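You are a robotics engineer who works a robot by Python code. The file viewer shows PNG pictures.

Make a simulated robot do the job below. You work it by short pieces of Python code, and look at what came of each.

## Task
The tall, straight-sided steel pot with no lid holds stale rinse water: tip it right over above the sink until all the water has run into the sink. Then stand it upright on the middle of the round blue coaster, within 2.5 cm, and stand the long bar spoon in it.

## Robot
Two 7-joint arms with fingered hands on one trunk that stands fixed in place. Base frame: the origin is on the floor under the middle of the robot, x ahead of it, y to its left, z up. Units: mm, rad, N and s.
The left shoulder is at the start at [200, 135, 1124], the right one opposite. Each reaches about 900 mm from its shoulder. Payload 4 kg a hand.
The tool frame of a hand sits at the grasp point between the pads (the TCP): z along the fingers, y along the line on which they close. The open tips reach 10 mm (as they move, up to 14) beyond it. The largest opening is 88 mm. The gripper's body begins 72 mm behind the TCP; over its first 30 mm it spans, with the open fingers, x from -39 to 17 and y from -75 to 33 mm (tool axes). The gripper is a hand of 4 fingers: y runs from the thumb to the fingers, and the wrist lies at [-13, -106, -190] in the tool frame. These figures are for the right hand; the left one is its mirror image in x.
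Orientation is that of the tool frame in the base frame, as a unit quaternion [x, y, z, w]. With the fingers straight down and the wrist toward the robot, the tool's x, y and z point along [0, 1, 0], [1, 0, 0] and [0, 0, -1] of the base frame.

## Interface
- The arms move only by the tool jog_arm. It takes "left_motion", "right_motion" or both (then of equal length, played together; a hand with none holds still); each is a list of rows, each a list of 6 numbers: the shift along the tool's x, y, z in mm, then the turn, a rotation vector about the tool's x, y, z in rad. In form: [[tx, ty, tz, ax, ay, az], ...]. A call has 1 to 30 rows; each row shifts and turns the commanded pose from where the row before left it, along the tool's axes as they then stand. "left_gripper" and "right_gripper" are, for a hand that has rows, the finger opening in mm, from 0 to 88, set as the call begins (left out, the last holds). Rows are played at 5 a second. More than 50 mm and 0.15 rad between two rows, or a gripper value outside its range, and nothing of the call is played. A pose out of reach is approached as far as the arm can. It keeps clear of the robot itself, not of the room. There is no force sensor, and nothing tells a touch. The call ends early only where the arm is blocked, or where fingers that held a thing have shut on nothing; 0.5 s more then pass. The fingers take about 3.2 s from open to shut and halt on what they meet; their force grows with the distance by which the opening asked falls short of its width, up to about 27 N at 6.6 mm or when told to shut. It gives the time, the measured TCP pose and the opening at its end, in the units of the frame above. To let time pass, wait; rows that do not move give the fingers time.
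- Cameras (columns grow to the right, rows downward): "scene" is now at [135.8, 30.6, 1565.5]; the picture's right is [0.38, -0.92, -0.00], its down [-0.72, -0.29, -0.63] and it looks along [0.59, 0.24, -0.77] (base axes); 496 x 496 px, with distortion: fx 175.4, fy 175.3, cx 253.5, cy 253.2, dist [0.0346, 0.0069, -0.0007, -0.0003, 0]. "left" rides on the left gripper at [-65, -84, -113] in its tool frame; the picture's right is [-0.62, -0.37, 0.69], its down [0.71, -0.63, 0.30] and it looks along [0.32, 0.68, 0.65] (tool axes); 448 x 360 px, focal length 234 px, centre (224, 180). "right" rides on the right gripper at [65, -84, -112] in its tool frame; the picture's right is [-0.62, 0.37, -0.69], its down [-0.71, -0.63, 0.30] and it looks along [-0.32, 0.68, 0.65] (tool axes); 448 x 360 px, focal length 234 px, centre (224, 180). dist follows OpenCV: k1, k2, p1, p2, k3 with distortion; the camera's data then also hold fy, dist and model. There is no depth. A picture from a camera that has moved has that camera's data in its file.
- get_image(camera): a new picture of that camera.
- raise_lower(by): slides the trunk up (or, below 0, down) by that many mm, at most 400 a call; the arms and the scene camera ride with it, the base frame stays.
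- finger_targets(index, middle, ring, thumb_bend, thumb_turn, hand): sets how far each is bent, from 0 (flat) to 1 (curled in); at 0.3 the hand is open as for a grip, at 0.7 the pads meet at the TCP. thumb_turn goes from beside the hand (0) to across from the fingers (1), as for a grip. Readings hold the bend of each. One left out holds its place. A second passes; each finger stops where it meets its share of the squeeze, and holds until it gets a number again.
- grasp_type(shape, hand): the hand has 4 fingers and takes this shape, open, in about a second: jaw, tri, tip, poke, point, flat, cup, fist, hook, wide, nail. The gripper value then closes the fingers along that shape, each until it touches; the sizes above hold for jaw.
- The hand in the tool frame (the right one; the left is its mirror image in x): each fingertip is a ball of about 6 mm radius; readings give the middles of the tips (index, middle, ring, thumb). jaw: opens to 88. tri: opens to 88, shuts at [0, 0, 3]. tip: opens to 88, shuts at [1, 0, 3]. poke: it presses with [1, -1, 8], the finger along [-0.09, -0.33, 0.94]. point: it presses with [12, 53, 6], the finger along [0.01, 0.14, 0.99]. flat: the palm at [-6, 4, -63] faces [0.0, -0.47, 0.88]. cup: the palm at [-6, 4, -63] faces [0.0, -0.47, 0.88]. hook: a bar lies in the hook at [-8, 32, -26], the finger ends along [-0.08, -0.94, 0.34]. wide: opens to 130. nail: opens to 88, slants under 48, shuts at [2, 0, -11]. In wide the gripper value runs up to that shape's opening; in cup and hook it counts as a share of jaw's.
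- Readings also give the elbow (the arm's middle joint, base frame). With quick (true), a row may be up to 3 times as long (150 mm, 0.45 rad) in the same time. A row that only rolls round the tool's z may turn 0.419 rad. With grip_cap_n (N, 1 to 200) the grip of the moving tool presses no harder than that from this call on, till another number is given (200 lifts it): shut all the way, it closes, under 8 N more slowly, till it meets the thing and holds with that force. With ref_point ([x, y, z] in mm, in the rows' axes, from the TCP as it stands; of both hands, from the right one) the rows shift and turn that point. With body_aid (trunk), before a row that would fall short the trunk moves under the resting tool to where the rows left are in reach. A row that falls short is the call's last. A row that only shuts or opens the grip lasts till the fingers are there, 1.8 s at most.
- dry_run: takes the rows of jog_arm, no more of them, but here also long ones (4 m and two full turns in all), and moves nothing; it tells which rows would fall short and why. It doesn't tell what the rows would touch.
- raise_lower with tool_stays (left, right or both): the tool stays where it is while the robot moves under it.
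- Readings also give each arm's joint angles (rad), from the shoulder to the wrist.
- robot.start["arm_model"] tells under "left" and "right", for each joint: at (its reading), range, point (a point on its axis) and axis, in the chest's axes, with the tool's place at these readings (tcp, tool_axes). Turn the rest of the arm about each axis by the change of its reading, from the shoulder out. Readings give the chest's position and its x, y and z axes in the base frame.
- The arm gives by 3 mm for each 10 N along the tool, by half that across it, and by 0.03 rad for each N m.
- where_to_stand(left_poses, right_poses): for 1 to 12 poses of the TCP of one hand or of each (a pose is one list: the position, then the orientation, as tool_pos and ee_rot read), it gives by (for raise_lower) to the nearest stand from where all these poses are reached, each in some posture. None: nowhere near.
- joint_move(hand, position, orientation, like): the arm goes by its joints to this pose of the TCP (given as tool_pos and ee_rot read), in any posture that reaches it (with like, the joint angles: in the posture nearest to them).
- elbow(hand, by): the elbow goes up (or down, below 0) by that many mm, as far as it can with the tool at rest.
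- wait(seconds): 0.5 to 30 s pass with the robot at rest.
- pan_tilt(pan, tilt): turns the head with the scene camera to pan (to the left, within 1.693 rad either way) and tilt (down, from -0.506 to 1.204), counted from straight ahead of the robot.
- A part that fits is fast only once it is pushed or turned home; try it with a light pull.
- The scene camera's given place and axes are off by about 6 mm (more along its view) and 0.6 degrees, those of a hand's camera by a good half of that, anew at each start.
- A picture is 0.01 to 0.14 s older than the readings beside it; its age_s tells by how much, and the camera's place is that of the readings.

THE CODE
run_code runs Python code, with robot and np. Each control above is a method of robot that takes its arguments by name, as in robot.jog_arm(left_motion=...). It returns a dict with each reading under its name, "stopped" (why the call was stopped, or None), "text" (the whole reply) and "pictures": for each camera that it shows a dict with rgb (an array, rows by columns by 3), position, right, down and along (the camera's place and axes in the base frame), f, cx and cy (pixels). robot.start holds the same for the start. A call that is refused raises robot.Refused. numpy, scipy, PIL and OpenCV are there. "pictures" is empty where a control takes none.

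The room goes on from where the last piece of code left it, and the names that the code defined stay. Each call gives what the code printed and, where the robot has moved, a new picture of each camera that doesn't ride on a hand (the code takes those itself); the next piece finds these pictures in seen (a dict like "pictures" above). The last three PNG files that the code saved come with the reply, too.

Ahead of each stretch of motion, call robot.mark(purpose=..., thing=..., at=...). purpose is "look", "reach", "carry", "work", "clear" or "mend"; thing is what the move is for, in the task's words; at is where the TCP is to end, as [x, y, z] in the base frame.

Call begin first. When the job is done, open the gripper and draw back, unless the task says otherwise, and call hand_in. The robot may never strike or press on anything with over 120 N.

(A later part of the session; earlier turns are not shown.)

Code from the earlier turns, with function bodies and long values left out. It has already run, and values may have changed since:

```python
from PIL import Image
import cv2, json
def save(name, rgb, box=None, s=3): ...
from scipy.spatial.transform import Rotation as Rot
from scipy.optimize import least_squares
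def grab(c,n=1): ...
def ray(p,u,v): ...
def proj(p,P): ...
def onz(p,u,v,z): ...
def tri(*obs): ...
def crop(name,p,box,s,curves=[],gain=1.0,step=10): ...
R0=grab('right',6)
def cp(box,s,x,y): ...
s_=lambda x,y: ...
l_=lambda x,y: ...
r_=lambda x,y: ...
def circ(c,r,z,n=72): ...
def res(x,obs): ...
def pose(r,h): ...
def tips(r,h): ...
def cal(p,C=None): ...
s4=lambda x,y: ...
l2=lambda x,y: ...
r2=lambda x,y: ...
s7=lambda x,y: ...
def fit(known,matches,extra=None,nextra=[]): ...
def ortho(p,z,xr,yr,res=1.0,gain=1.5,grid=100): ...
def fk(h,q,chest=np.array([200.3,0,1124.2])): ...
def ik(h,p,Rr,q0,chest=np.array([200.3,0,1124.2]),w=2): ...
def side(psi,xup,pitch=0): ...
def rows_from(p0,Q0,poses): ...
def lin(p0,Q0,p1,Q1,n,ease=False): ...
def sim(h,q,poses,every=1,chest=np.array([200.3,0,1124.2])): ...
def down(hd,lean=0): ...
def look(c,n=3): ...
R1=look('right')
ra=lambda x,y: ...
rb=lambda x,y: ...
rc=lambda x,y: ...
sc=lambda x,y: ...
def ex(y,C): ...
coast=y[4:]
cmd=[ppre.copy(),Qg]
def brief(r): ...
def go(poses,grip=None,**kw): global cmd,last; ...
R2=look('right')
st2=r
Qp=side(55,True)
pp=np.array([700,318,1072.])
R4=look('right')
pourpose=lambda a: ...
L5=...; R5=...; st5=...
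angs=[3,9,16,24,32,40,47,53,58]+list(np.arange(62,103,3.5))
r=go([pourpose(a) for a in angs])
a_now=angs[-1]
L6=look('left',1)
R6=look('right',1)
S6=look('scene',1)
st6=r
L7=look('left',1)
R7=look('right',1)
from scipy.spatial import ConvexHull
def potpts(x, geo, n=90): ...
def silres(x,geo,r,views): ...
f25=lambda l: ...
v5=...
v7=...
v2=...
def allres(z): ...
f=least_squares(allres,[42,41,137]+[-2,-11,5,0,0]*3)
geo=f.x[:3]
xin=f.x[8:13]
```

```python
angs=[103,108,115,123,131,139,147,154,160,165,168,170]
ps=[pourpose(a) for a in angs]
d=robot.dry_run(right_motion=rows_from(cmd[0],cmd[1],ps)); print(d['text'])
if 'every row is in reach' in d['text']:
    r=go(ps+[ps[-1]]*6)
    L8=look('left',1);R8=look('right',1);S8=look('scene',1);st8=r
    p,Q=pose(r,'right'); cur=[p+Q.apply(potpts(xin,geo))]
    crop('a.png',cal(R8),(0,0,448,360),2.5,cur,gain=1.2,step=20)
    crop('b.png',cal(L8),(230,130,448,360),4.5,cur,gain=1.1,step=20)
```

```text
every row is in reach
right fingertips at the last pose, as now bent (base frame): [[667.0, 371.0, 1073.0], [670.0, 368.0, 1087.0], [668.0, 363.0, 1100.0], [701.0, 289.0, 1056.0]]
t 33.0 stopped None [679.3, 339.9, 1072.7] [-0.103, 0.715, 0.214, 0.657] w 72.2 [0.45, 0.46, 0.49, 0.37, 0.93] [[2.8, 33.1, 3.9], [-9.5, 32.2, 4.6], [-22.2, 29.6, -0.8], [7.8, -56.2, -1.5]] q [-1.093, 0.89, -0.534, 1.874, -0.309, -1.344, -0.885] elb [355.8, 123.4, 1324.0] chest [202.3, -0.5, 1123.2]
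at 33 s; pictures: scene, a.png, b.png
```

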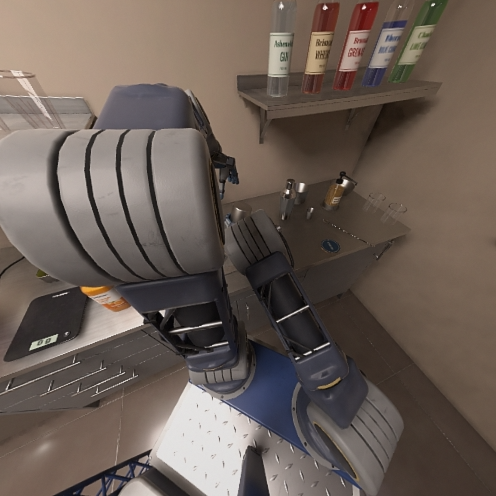

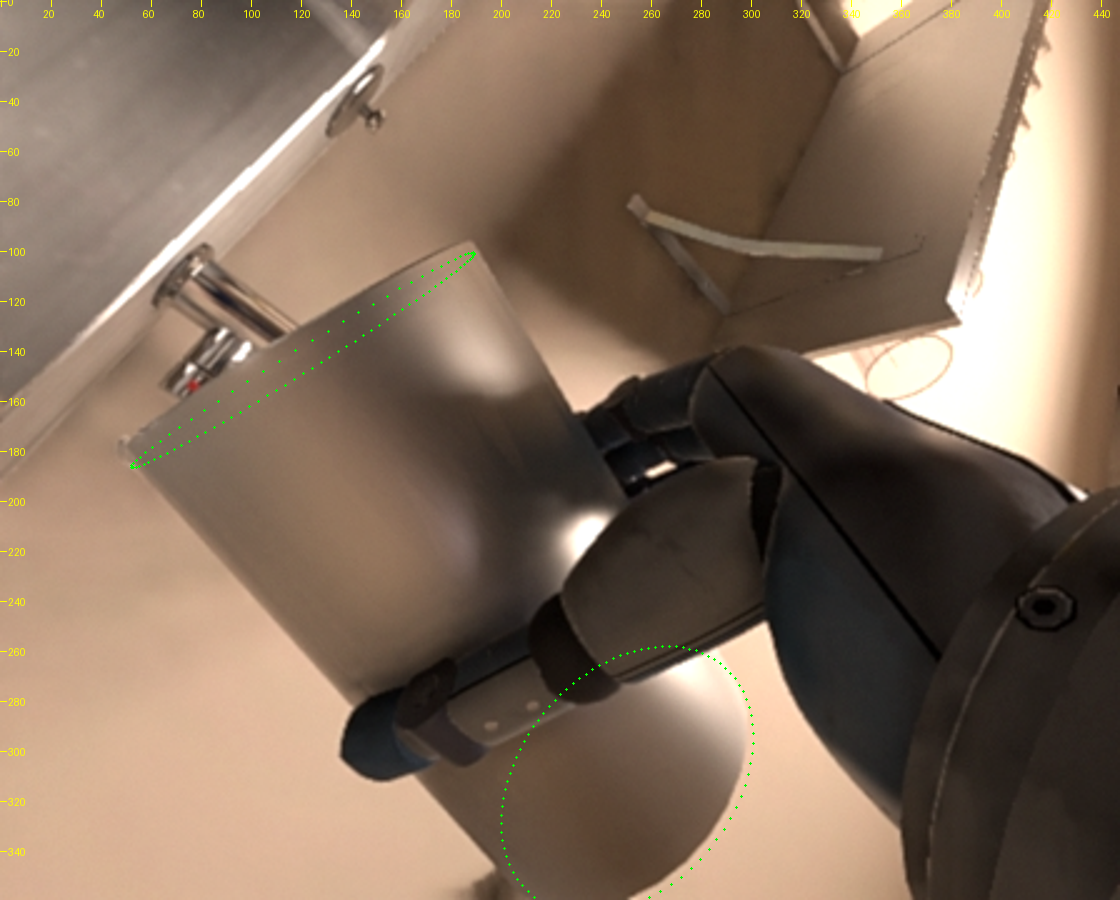

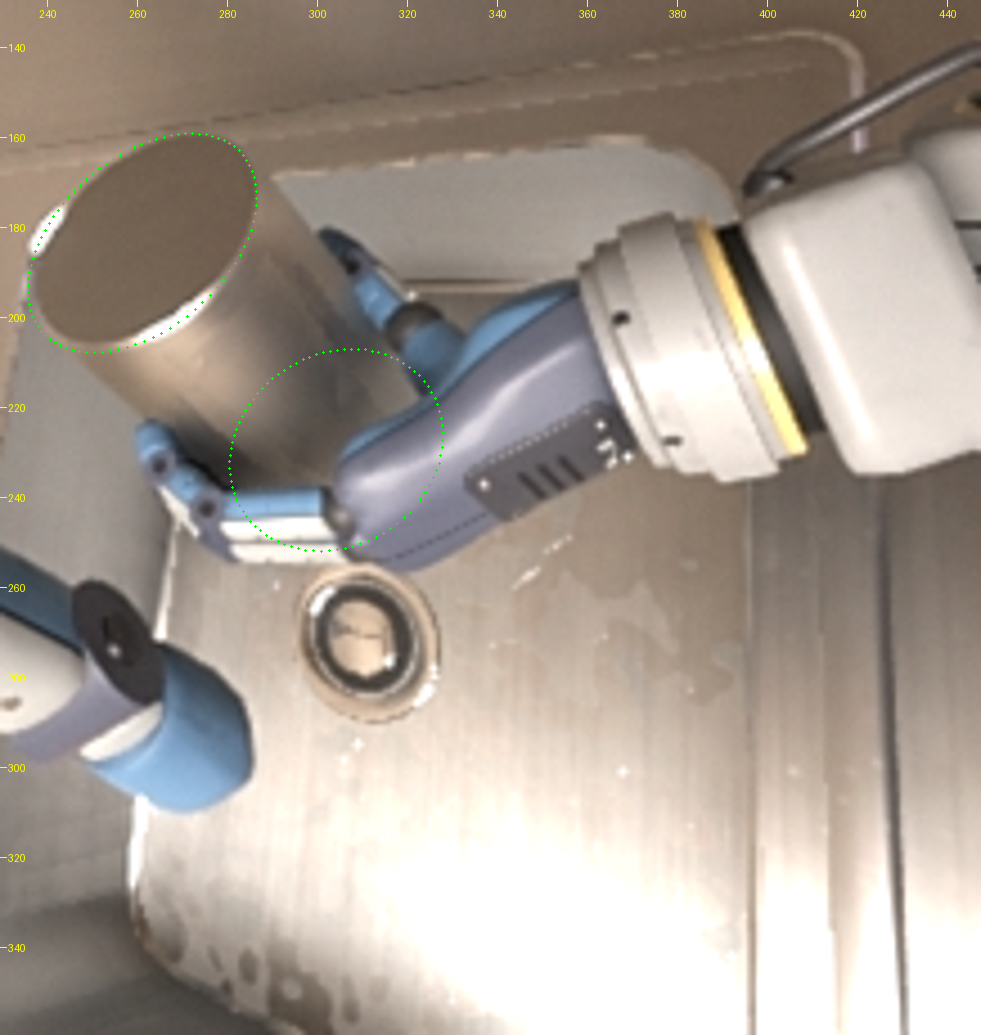

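```python
L9=look('left',1);R9=look('right',1)
crop('a.png',cal(R9),(0,60,240,260),4,gain=1.2,step=20)
crop('b.png',cal(L9),(380,0,448,50),12,[circ(coast,coast[3],coast[2])],gain=1.3)
def Rfix(x):
    a=np.array([1,x[3],x[4]]);a/=np.linalg.norm(a); c=np.cross(a,[1,0,0]); return Rot.from_rotvec(c/np.linalg.norm(c)*np.arccos(a[0]))
Qc=side(46,True)*Rfix(xin)
pc=np.array([coast[0],coast[1],985.5])-Qc.apply(xin[:3]); pabove=pc+[0,0,25]
sm=lambda t:(lambda u:u*u*(3-2*u))(np.clip(t,0,1))
angs=[167,161,153,145,137,129,121,113,105,97,89,81,73,65,57,49,41,34,27,21,15,10,6,3,1,0,0,0,0,0]
rv=(Qp.inv()*Qc).as_rotvec(); back=[]
for i,a in enumerate(angs):
    p,Q=pourpose(a); s=sm((i-13)/16)
    pn=p+(pabove-pp)*s; pn[2]=pp[2]+(pabove[2]-pp[2])*sm((i-19)/10)
    back.append((pn,Q*Rot.from_rotvec(rv*s)))
rows=np.array(rows_from(cmd[0],cmd[1],back)); print(np.linalg.norm(rows[:,:3],axis=1).max(),np.linalg.norm(rows[:,3:],axis=1).max(),pc)
print(robot.dry_run(right_motion=rows.tolist())['text'])
```

```text
42.69571890329819 0.13962634015954675 [ 858.172 -105.313  985.958]
every row is in reach
right fingertips at the last pose, as now bent (base frame): [[884.0, -125.0, 1018.0], [885.0, -125.0, 1004.0], [880.0, -129.0, 991.0], [817.0, -66.0, 1012.0]]
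at 33 s; pictures: scene, a.png, b.png
```

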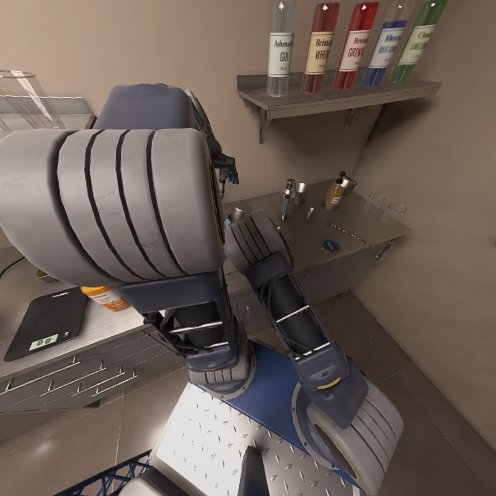

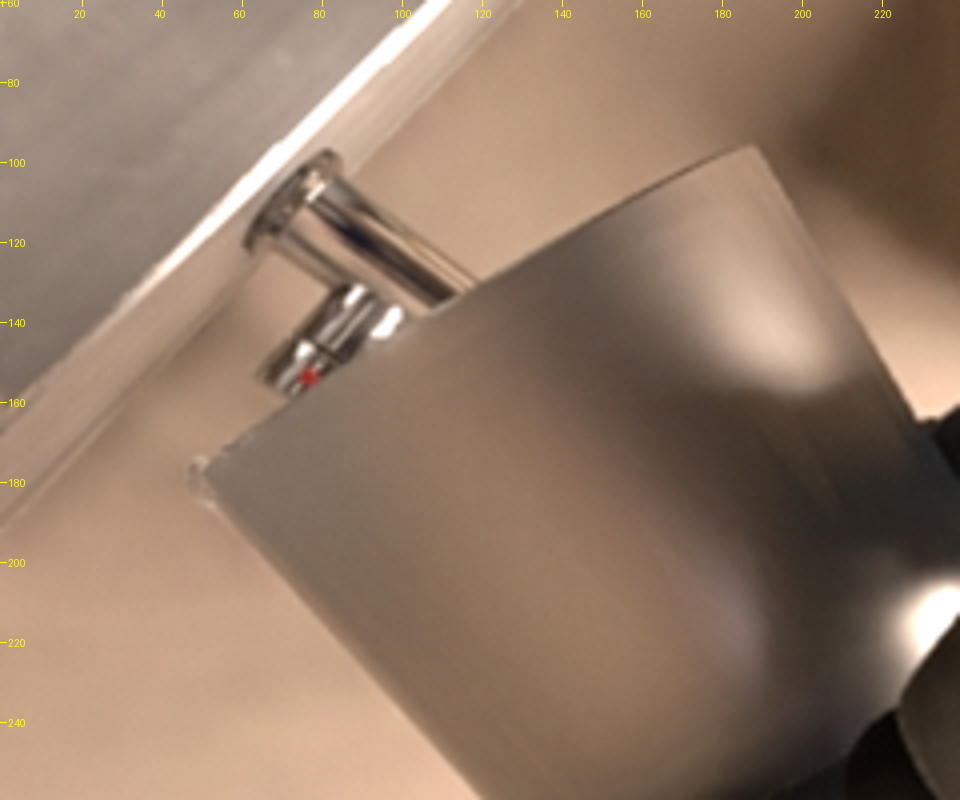

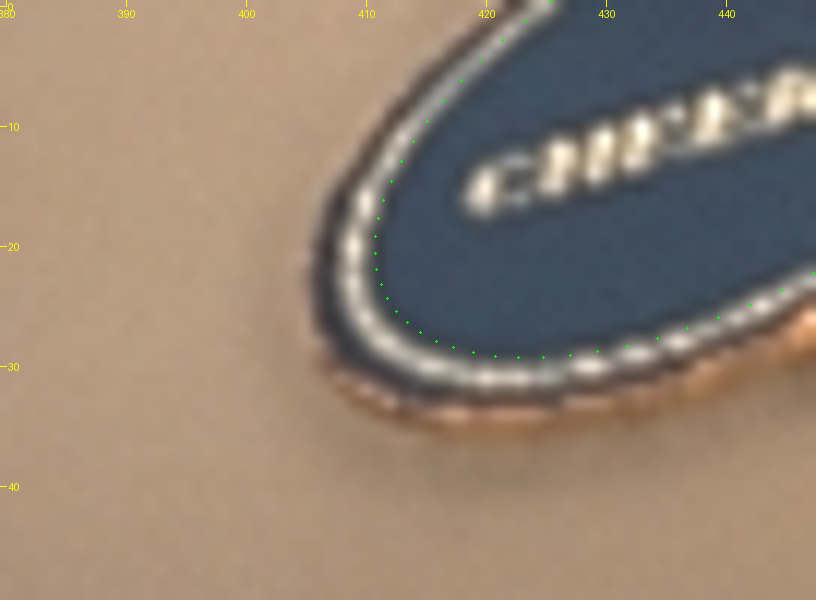

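```python
r=robot.wait(seconds=1.5); brief(r)
R9=look('right',1);L9=look('left',1)
crop('a.png',cal(R9),(0,60,240,260),4,gain=1.2,step=20)
crop('b.png',cal(L9),(230,130,448,360),4,gain=1.1,step=20)
```

```text
t 34.5 stopped None [679.3, 339.9, 1072.7] [-0.104, 0.715, 0.215, 0.657] w 72.2 [0.45, 0.46, 0.49, 0.37, 0.94] [[2.8, 33.1, 3.9], [-9.5, 32.2, 4.6], [-22.2, 29.6, -0.8], [7.8, -56.2, -1.5]] q [-1.093, 0.89, -0.534, 1.874, -0.309, -1.344, -0.885] elb [355.8, 123.4, 1324.0] chest [202.3, -0.5, 1123.2]
at 35 s; pictures: scene, a.png, b.png
```

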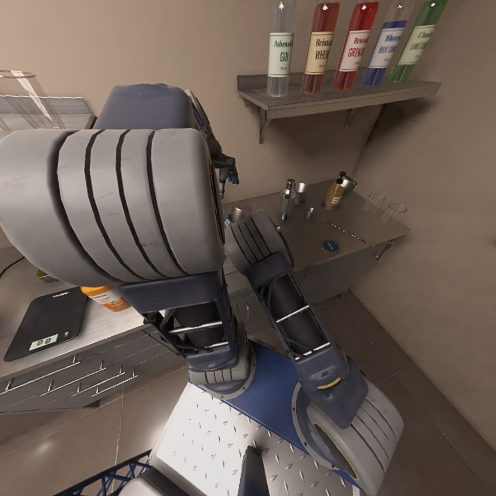

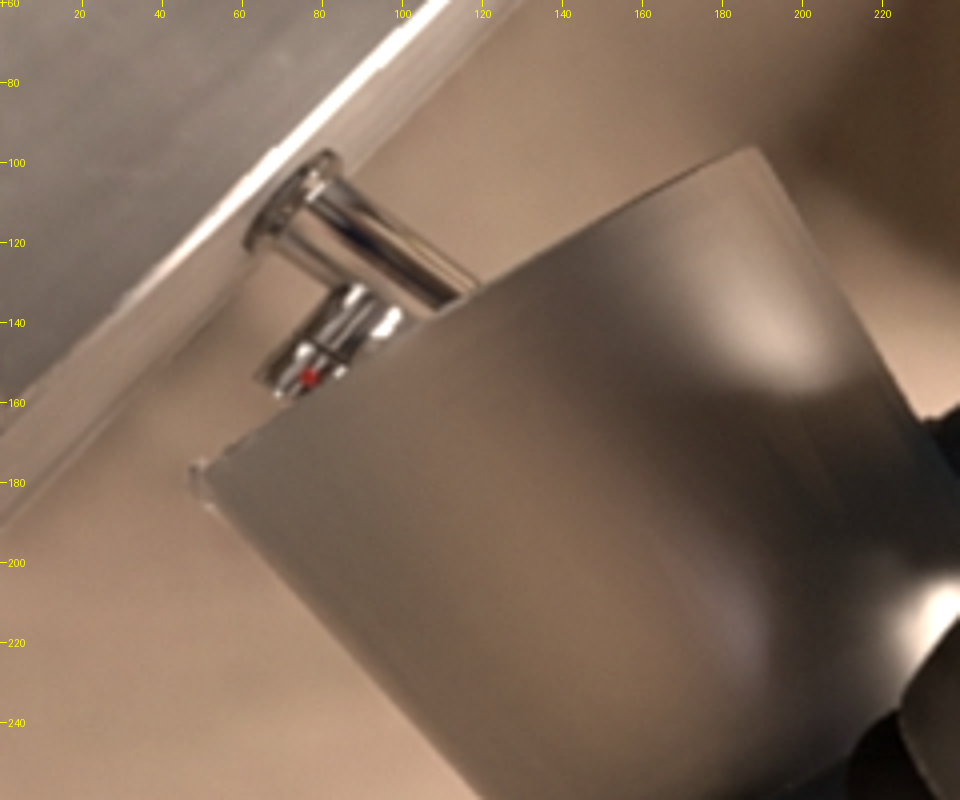

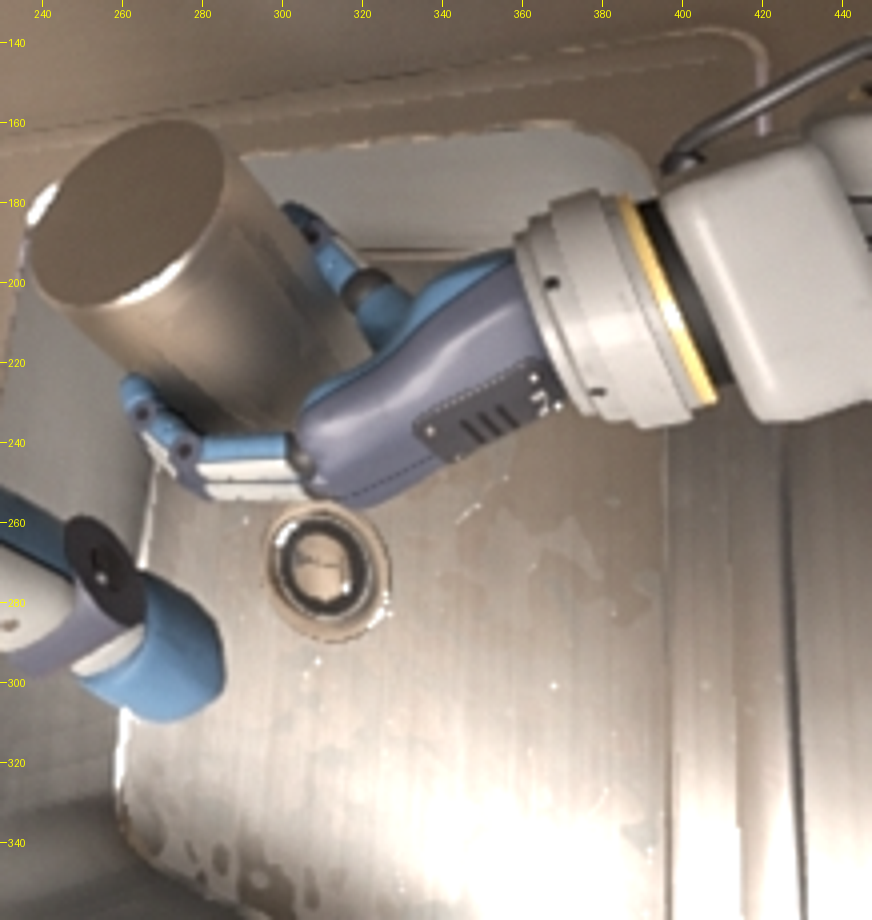

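```python
robot.mark(purpose='carry',thing='tall steel pot onto the round blue coaster',at=pc.tolist())
r=go(back)
L10=look('left');R10=look('right');S10=look('scene');st10=r
p,Q=pose(r,'right'); cur=[p+Q.apply(potpts(xin,geo)),circ(coast,45,coast[2])]
crop('a.png',cal(R10),(0,0,448,360),2.5,cur,gain=1.4,step=20)
crop('b.png',cal(L10),(340,0,448,70),9,cur,gain=1.2)
crop('c.png',cal(S10),(300,195,370,265),14,cur,gain=1.6)
```

```text
t 41.6 stopped None [856.8, -105.5, 1011.1] [0.661, 0.321, 0.638, -0.228] w 72.1 [0.45, 0.46, 0.49, 0.37, 0.93] [[2.8, 33.1, 3.9], [-9.5, 32.2, 4.6], [-22.2, 29.6, -0.8], [7.8, -56.2, -1.5]] q [0.236, 0.986, 0.202, 1.866, -0.29, -1.239, 1.356] elb [511.0, -200.9, 1294.4] chest [202.6, -1.1, 1124.0]
at 42 s; pictures: scene, a.png, b.png, c.png
```

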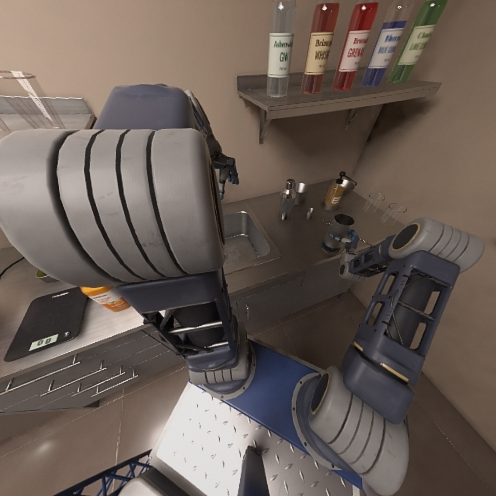

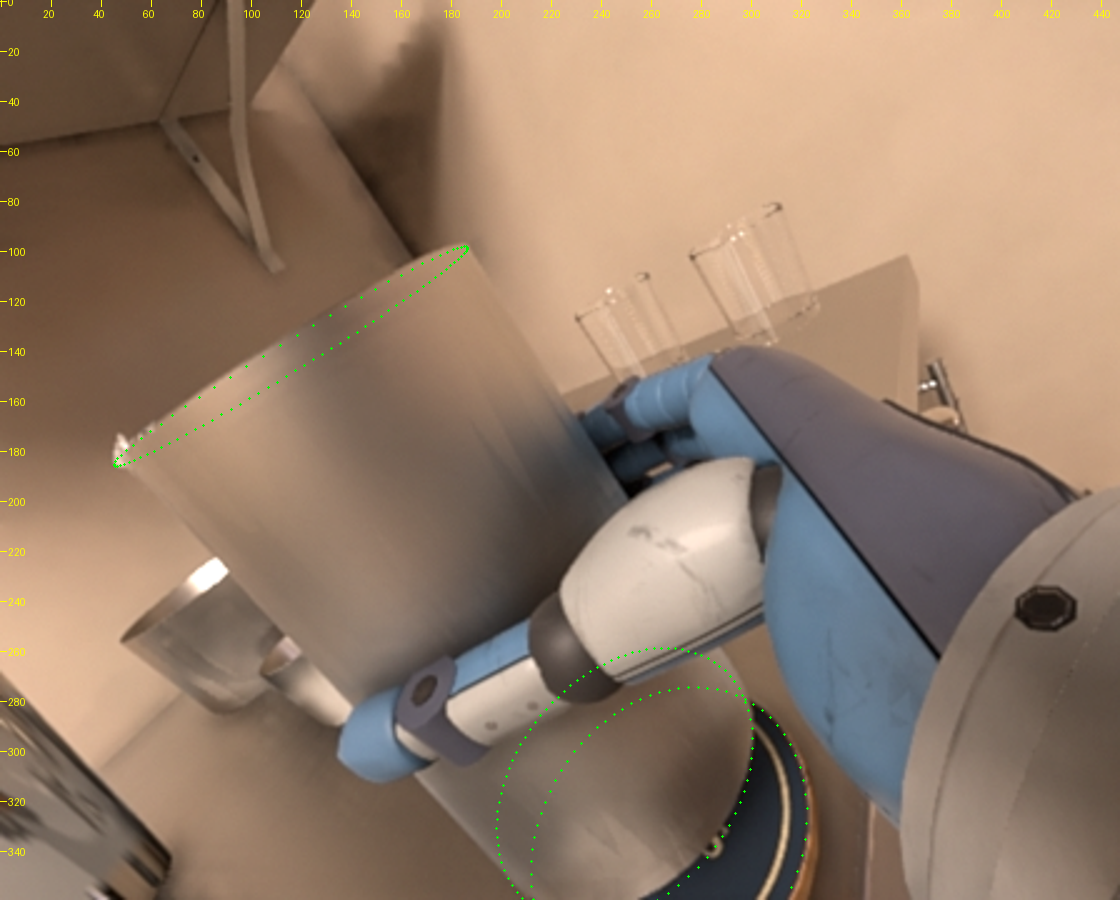

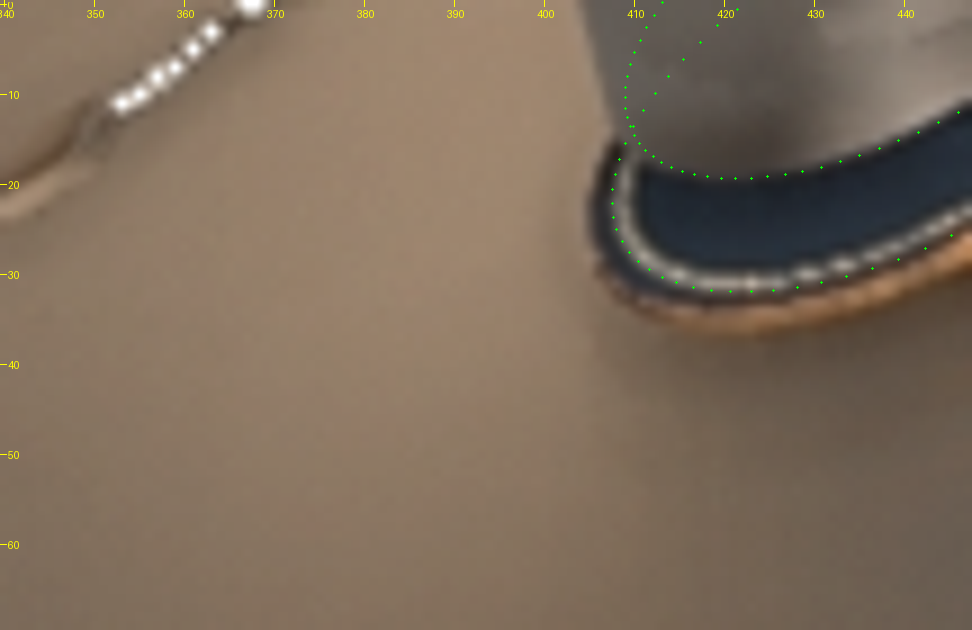

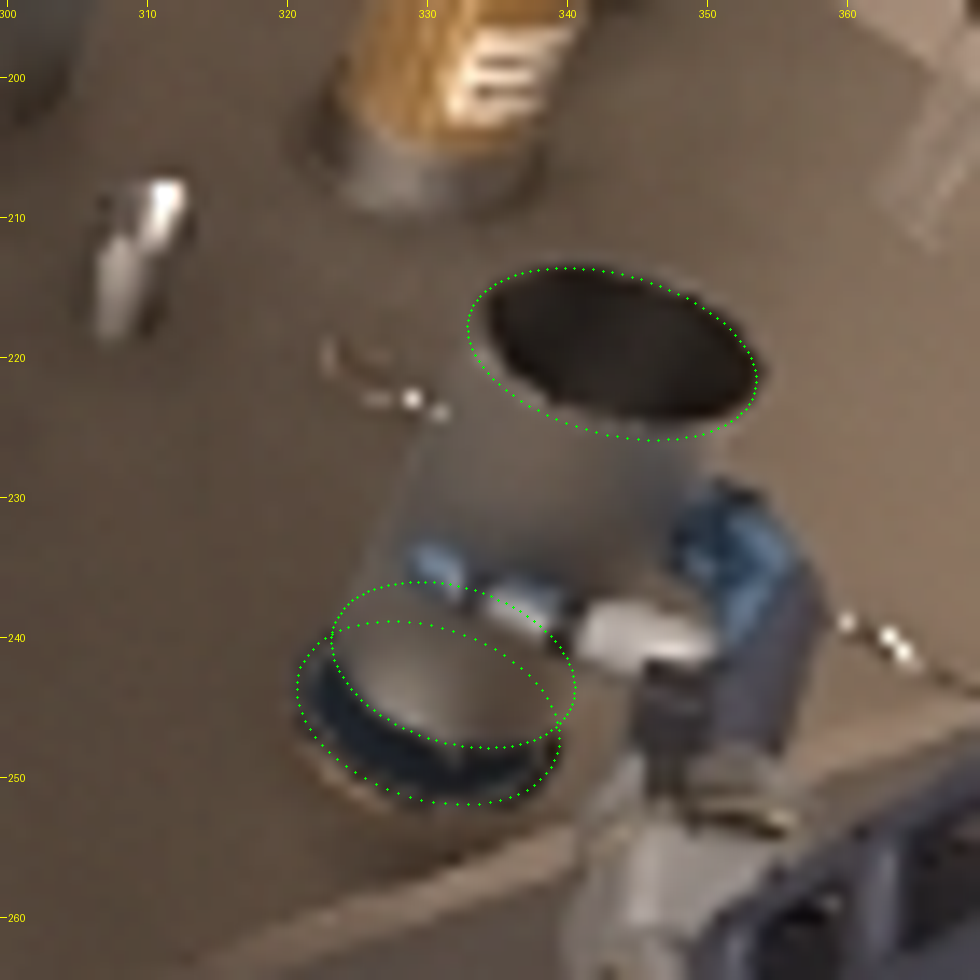

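```python
pa=cmd[0].copy(); pend=pc+[0,1,-2.5]
r=go([(pa+(pend-pa)*t,Qc) for t in (.25,.55,.78,.92,1)])
L11=look('left');R11=look('right');S11=look('scene');st11=r
p,Q=pose(r,'right'); cur=[p+Q.apply(potpts(xin,geo)),circ(coast,45,coast[2])]
crop('a.png',cal(R11),(0,0,448,360),2.5,cur,gain=1.4,step=20)
crop('b.png',cal(L11),(380,0,448,50),12,[],gain=1.3)
bl=R4['rgb'].copy(); bl[...,0]=cv2.cvtColor(R10['rgb'],cv2.COLOR_RGB2GRAY); bl[...,1]=bl[...,2]=cv2.cvtColor(R11['rgb'],cv2.COLOR_RGB2GRAY)
save('c.png',np.clip(bl*1.5,0,255).astype(np.uint8),None,2.2)
```

```text
t 42.9 stopped None [857.4, -104.2, 985.0] [0.66, 0.322, 0.64, -0.228] w 72.1 [0.45, 0.46, 0.49, 0.37, 0.93] [[2.8, 33.1, 3.9], [-9.5, 32.2, 4.6], [-22.2, 29.6, -0.8], [7.8, -56.2, -1.5]] q [0.232, 1.056, 0.199, 1.834, -0.297, -1.278, 1.342] elb [524.7, -205.6, 1272.5] chest [202.5, -1.1, 1124.0]
at 43 s; pictures: scene, a.png, b.png, c.png
```

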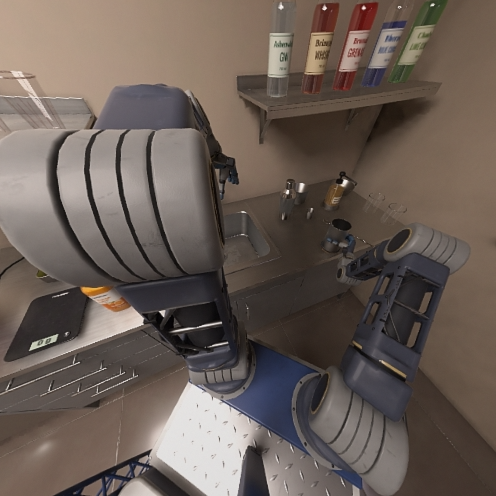

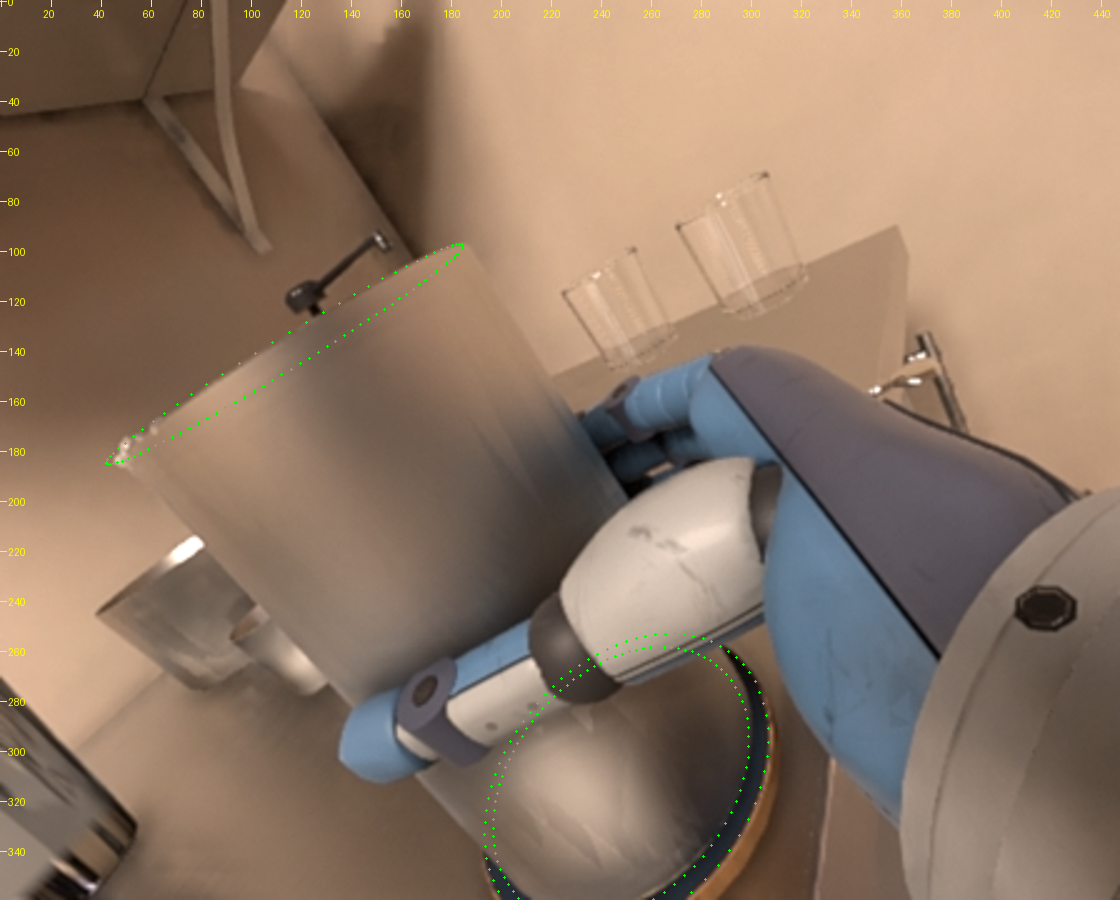

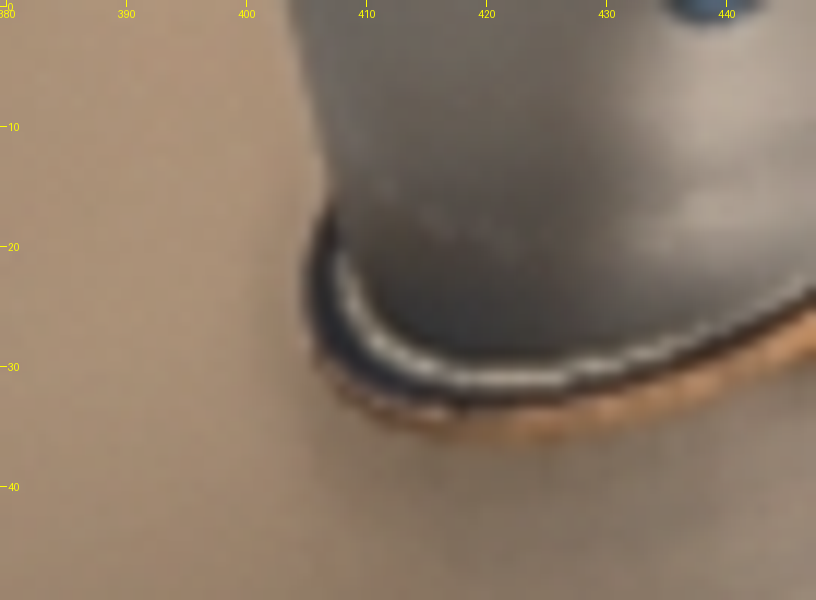

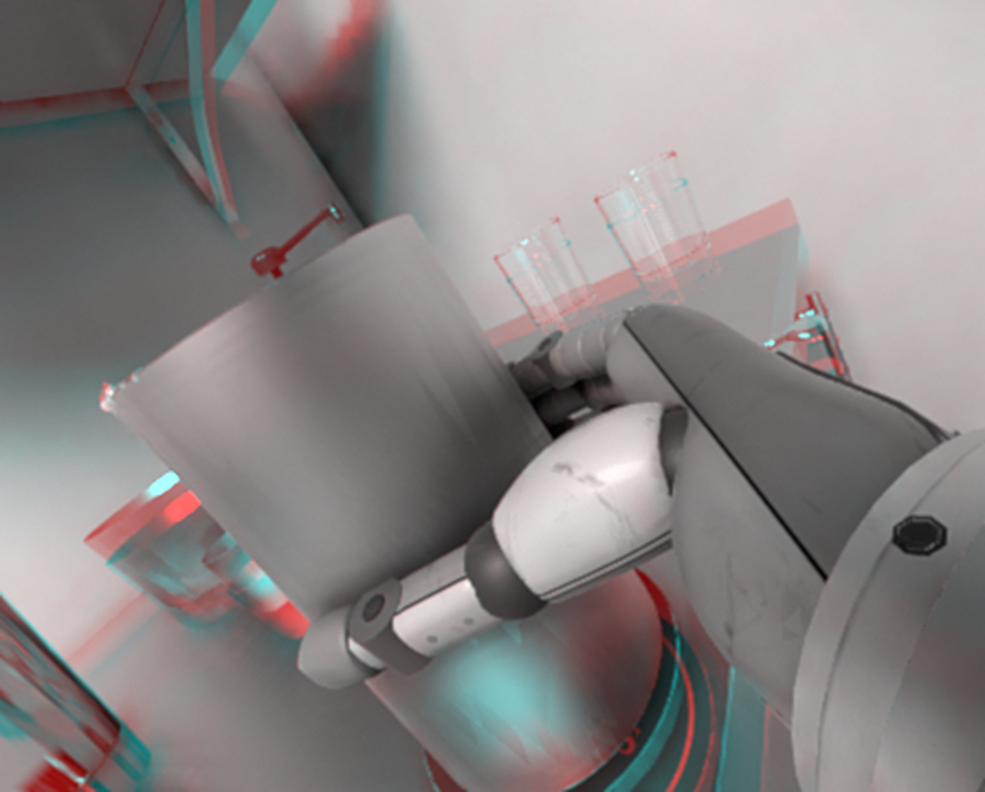

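```python
crop('a.png',R2,(340,45,440,115),10,gain=1.3)
crop('b.png',R4,(340,65,440,135),10,gain=1.3)
crop('c.png',R5,(370,35,448,100),10,gain=1.5)
```

```text
at 43 s; pictures: a.png, b.png, c.png
```

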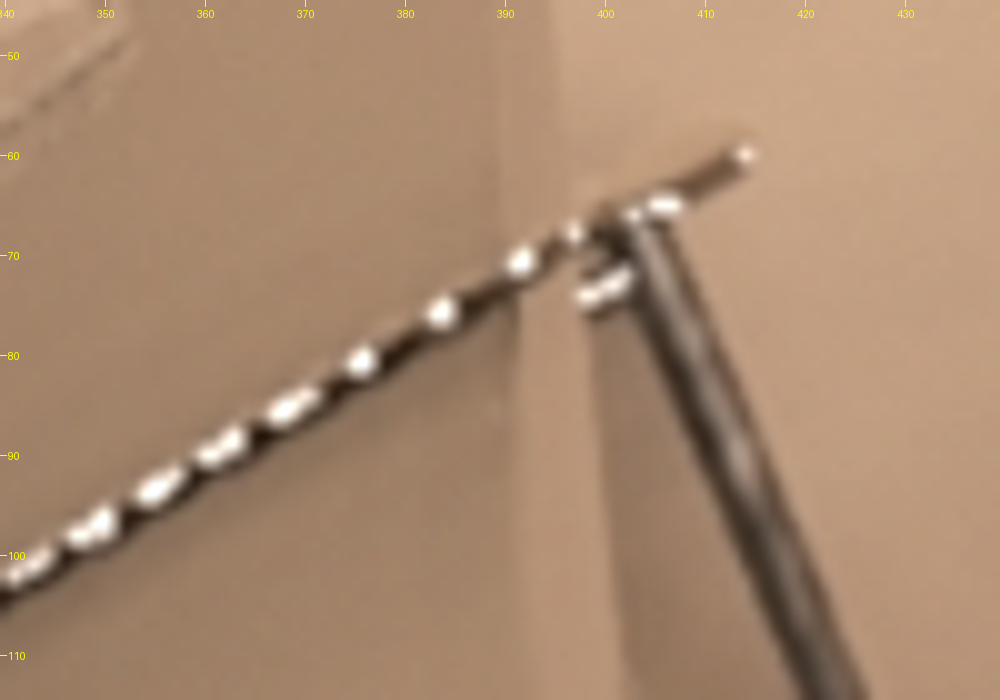

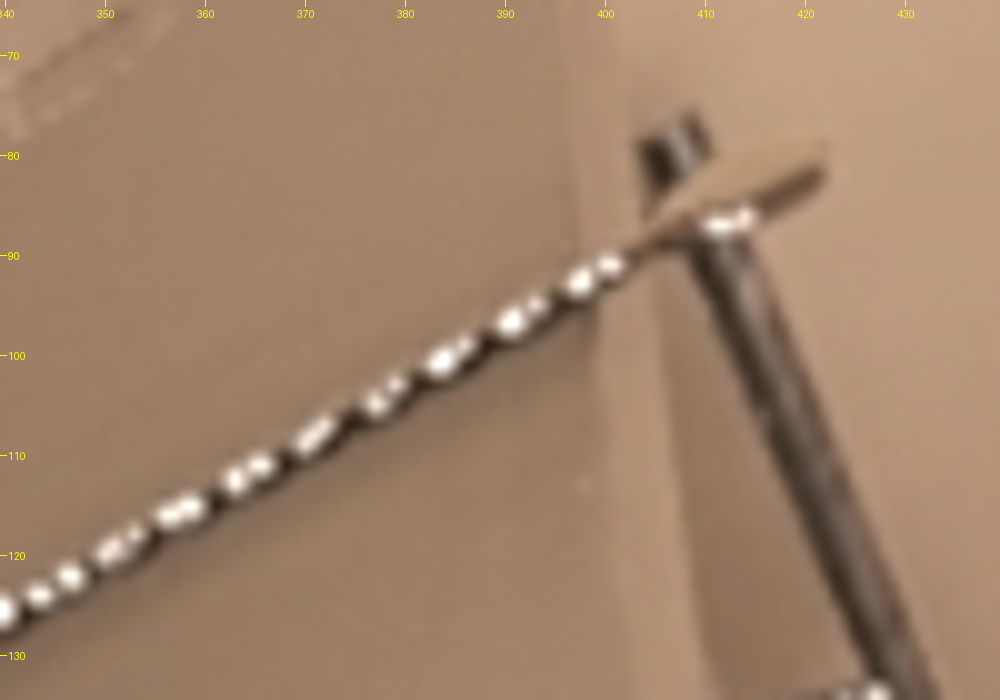

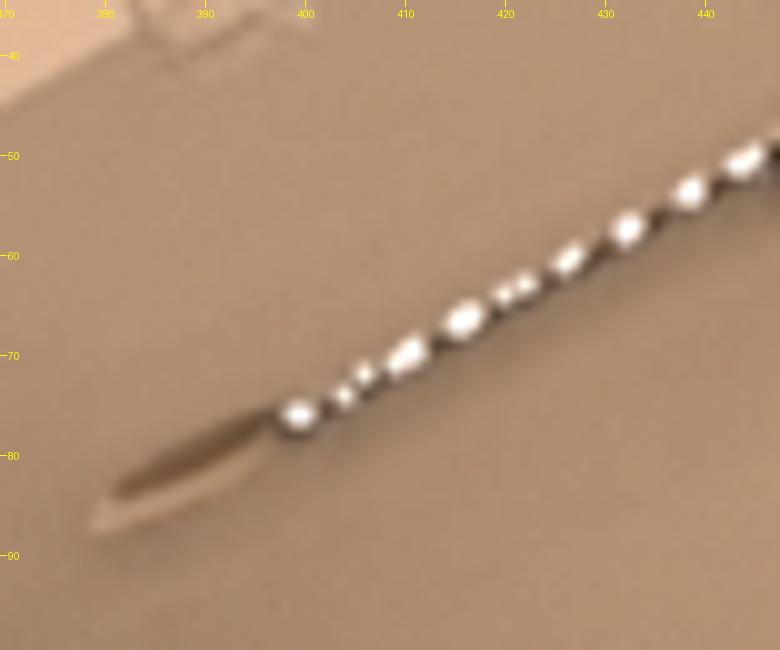

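```python
a2=lambda x,y:(cal(R2),)+cp((340,45),10,x,y)
a4=lambda x,y:(cal(R4),)+cp((340,65),10,x,y)
a5=lambda x,y:(cal(R5),)+cp((370,35),10,x,y)
C_=lambda o:(cal(o[0]),)+tuple(o[1:])
shaft=[a2(10,578),a2(285,410),a2(520,268),a4(10,608),a4(315,437),a4(600,270),a5(300,414),a5(520,292),a5(745,163),
 C_(rb(146,534)),C_(rb(356,405)),C_(rb(587,264)),C_(rb(743,169)),C_(r_(738,287)),C_(r_(828,475)),C_(r_(927,694)),C_(l_(437,73)),C_(l_(515,15)),C_(s_(535,481)),C_(s_(713,573)),C_(s_(905,670))]
def lres(x,obs):
    A=np.array([x[0],-60,x[1]]);B=np.array([x[2],-270,x[3]]);u=(B-A)/np.linalg.norm(B-A);r=[]
    for ob in obs:
        o,d=ray(*ob);n=np.cross(u,d);n/=np.linalg.norm(n);r.append((A-o)@n/(2 if ob[0]['n']=='scene' else 1))
    return r
f=least_squares(lres,[1035,914,940,914],args=(shaft,));print(f.x,f.fun.round(1))
print('disc',tri(a2(672,180),a4(738,195),C_(rb(782,142)),C_(r_(940,722)),(cal(R11),)+cp((0,0),2.5,912,374)))
ims=[ortho(cal(p),915,(880,1000),(-330,-210),0.25,gain=1.3,grid=20) for p in (R4,R11,R0,R1)]
W=Image.new('RGB',(960,960))
for i,m in enumerate(ims): W.paste(m,((i%2)*480,(i//2)*480))
W.save('a.png')
edge=[a2(497,100),a2(520,350),a2(545,680),a4(570,100),a4(600,340),a4(630,680),C_(rb(775,30)),C_(rb(715,220)),C_(rc(632,735)),C_(rc(575,890)),C_(r_(150,505)),C_(r_(500,587)),C_(r_(880,680))]
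def eres(x):
    A=np.array([x[0],-60,x[2]]);B=np.array([x[1],-270,x[2]]);u=(B-A)/np.linalg.norm(B-A);r=[]
    for ob in edge:
        o,d=ray(*ob);n=np.cross(u,d);n/=np.linalg.norm(n);r.append((A-o)@n)
    return r
fe=least_squares(eres,[745,955,910]);print(fe.x,fe.fun.round(1))
crop('b.png',R11,(330,120,400,190),12,gain=1.2)
```

```text
[1029.904  916.731  942.507  913.699] [-0.7 -0.5 -0.2 -0.   0.4 -0.1  0.3  0.7  0.4 -0.7 -0.4  0.2  0.6  0.1 -1.1  0.3 -0.4  0.6  0.6  0.4 -0.2]
disc (array([ 939.693, -285.583,  911.609]), [0.2, 0.3, 1.7, 1.2, 1.6])
[734.868 948.698 909.556] [-0.6 -0.3 -0.4  0.5  0.7 -0.2 -1.1  1.3 -0.2 -0.4  0.4 -0.3  0.5]
at 43 s; pictures: a.png, b.png
```

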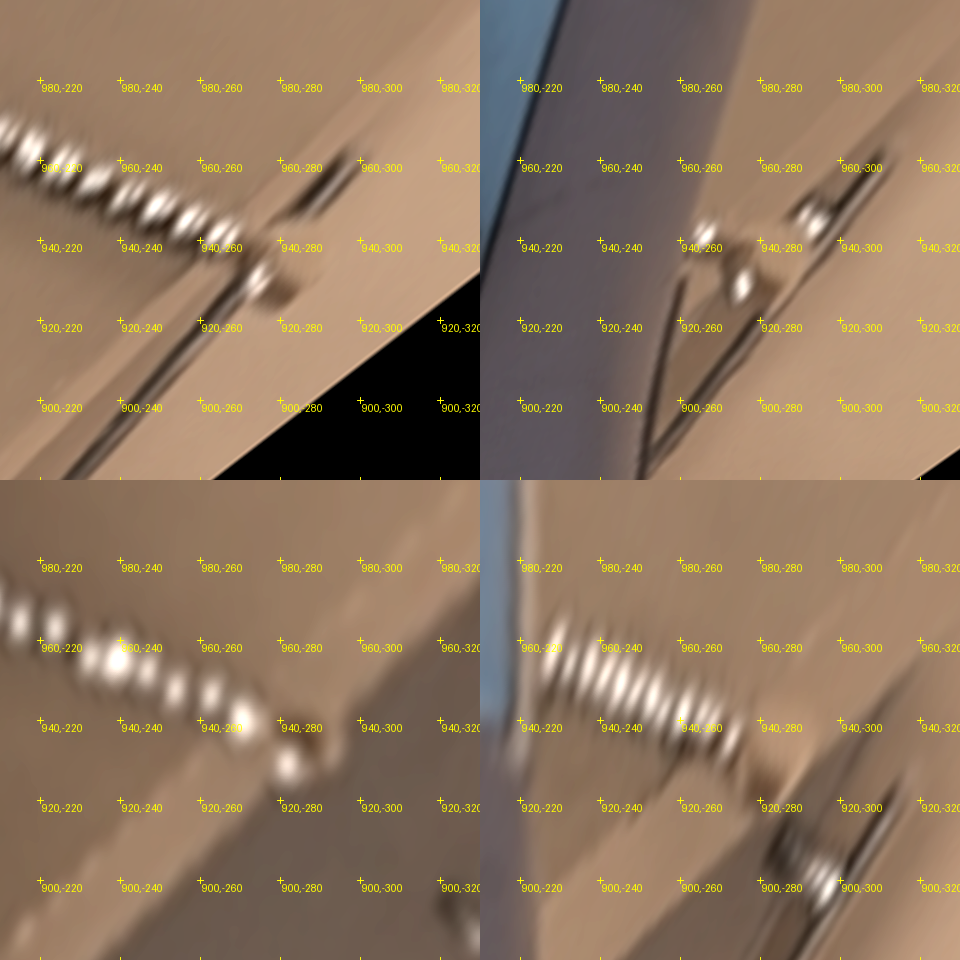

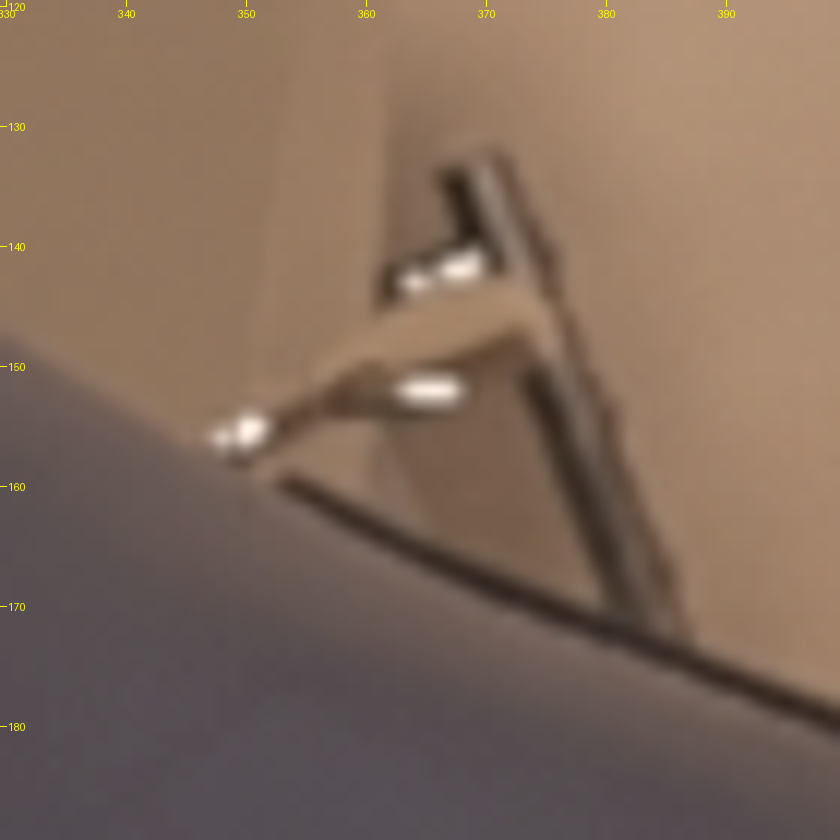

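```python
def toolray(cam,r,u,v):
    p,Q=pose(r,'right'); o,d=ray(cal(cam),u,v); return Q.inv().apply(o-p),Q.inv().apply(d)
def tri2(rs):
    A=np.zeros((3,3));b=np.zeros(3)
    for o,d in rs: M=np.eye(3)-np.outer(d,d);A+=M;b+=M@o
    return np.linalg.solve(A,b)
print('front',tri2([toolray(L7,st6,*cp((230,130),4.5,745,585)),toolray(L5,st5,*cp((0,0),2.2,795,533))]))
print('rear',tri2([toolray(L7,st6,*cp((230,130),4.5,853,632)),toolray(L5,st5,*cp((0,0),2.2,858,583))]))
cc=np.array([65,-84,-112.]);ca=np.array([-.32,.68,.65]);cr=np.array([-.62,.37,-.69]);cd=np.array([-.71,-.63,.3])
box=np.array([cc+ca*a+cr*b+cd*c for a in (2,-16,-34) for b in (-12,0,12) for c in (-12,0,12)])
p,Q=pose(st5,'right'); crop('a.png',cal(L5),(330,200,430,300),8,[p+Q.apply(box)])
p,Q=pose(st6,'right'); crop('b.png',cal(L7),(348,200,448,300),8,[p+Q.apply(box)])
us=np.array([87.4,210,0]);us/=np.linalg.norm(us); hd=np.degrees(np.arctan2(us[1],us[0]))-90; print(hd)
Ps=np.array([942.5,-270,913.2])+us*20
def potclear(P):
    d=np.hypot(*(P[:,:2]-coast[:2]).T)-42; return np.hypot(np.maximum(d,0),np.maximum(P[:,2]-1054,0)).min()
for lean in (0,8,12,15,20):
    Qs=down(hd)*Rot.from_rotvec([0,np.radians(lean),0]); ps_=Ps-Qs.apply([2,0,-6])
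    print(lean,Qs.apply([0,0,1]),potclear(ps_+Qs.apply(box)),ik('right',ps_,Qs,np.array([.3,1.2,.3,.9,-.5,.7,0])))
```

```text
front [  63.702  -82.725 -115.624]
rear [  71.781 -101.9   -134.667]
-22.59661336480019
0 [ 0.  0. -1.] 5.669072855241673 (array([ 0.163,  1.235,  0.069,  0.809, -0.436,  0.503,  0.553]), np.float64(0.02352775943600847))
8 [ 0.053  0.128 -0.99 ] 17.375929188033744 (array([ 0.24 ,  1.219,  0.164,  0.865, -0.348,  0.419,  0.478]), np.float64(0.021158572765436437))
12 [ 0.08   0.192 -0.978] 23.800492770725654 (array([ 0.284,  1.219,  0.225,  0.887, -0.31 ,  0.385,  0.434]), np.float64(0.019394003969371493))
15 [ 0.099  0.239 -0.966] 29.18524551872027 (array([ 0.32 ,  1.222,  0.276,  0.902, -0.286,  0.362,  0.4  ]), np.float64(0.018029563712756155))
20 [ 0.131  0.316 -0.94 ] 39.45841333480959 (array([ 0.383,  1.235,  0.37 ,  0.921, -0.252,  0.33 ,  0.341]), np.float64(0.01611385885944052))
at 43 s; pictures: a.png, b.png
```

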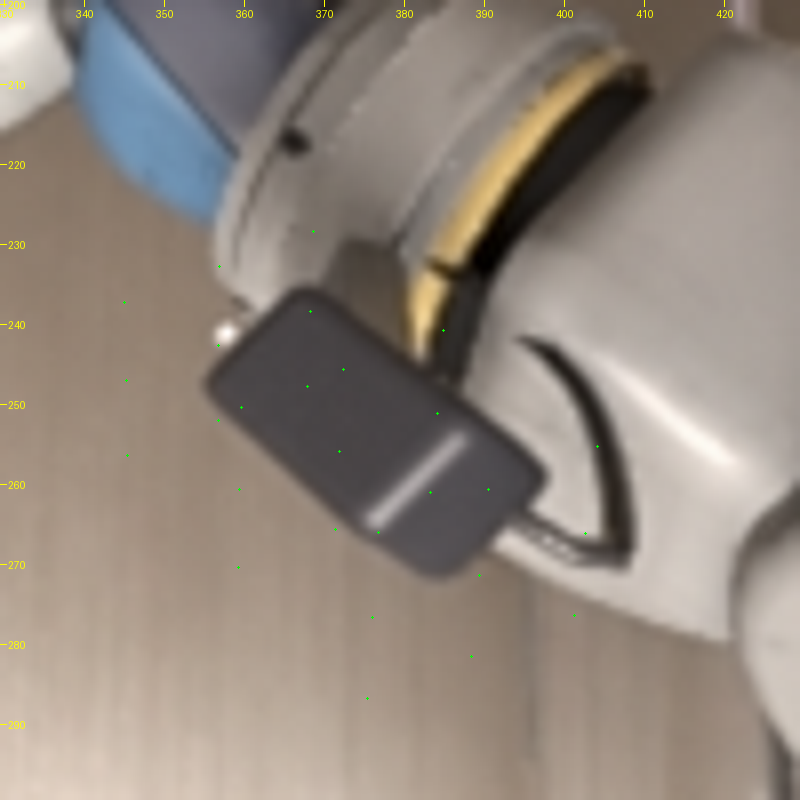

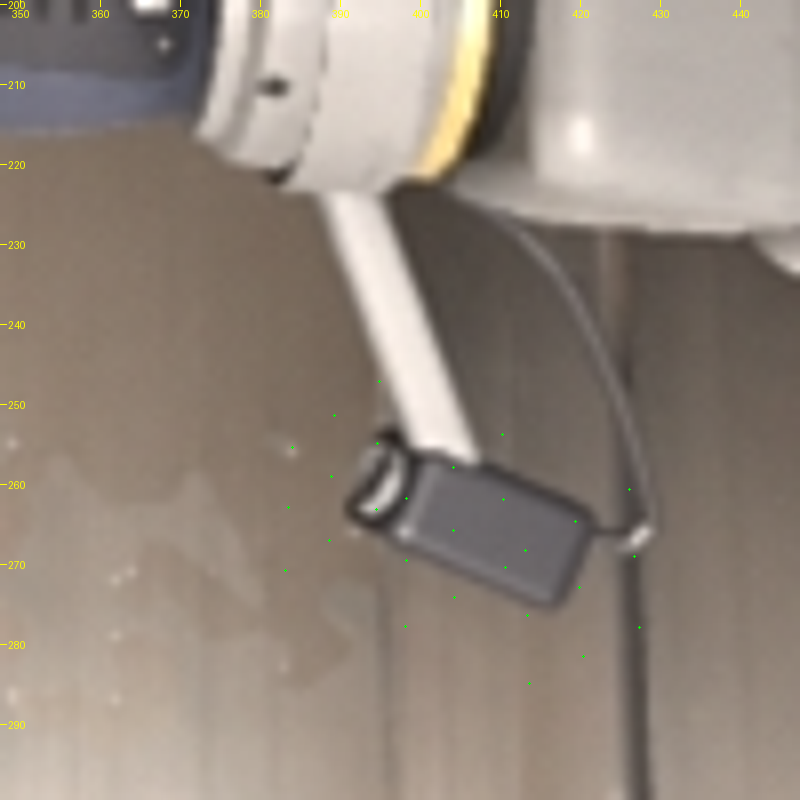

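```python
Qs=down(hd)*Rot.from_rotvec([0,np.radians(7),0]); ps_=Ps-Qs.apply([2,0,-6]); psup=ps_+[0,0,55]
pa=cmd[0].copy(); bk=-side(46,True).apply([0,0,1])
ret=[(pa+bk*d+np.array([0,-s,u]),Qc) for d,s,u in [(10,0,1),(35,0,4),(62,8,12),(80,28,24),(86,48,32)]]
qa=sim('right',last['right_joint angles'],ret,5)
qb,e=ik('right',psup,Qs,np.array([.2,1.1,.1,.9,-.45,.55,.5])); print(qb,e)
handpts=np.r_[box,[[x,y,z] for x in (-39,20) for y in (-57,0,62) for z in (9,-50)],[[-13+x,-64+y,-134+z] for x in (-35,35) for y,z in ((28,-21),(-28,21))]]
for t in np.linspace(0,1,11):
    P,Q,pts=fk('right',qa+(qb-qa)*t); H=P+Q.apply(handpts); print(P.round(),pts[5].round(),round(potclear(H)),H[:,2].min().round())
```

```text
4 [ 798. -214. 1015.] [ 0.43  0.94  0.09  1.99 -0.54 -1.35  1.48] err 0.0 elb [ 484. -262. 1309.] wr [ 591. -279. 1005.]
[ 0.248  1.137  0.198  0.862 -0.382  0.516  0.483] 0.004192780505978777
[ 798. -214. 1015.] [ 591. -279. 1005.] 73 966.0
[ 832. -217.  995.] [ 624. -280. 1010.] 50 946.0
[ 861. -222.  977.] [ 655. -280. 1018.] 39 928.0
[ 888. -228.  964.] [ 686. -278. 1028.] 41 914.0
[ 910. -234.  953.] [ 714. -276. 1040.] 51 906.0
[ 928. -241.  947.] [ 741. -272. 1054.] 51 902.0
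[ 941. -246.  943.] [ 766. -268. 1070.] 40 903.0
[ 950. -250.  943.] [ 788. -263. 1088.] 32 909.0
[ 954. -253.  947.] [ 807. -257. 1107.] 29 919.0
[ 954. -254.  953.] [ 824. -251. 1128.] 33 932.0
[ 950. -253.  962.] [ 838. -245. 1149.] 38 948.0
at 43 s; pictures: none, as the robot has not moved
```

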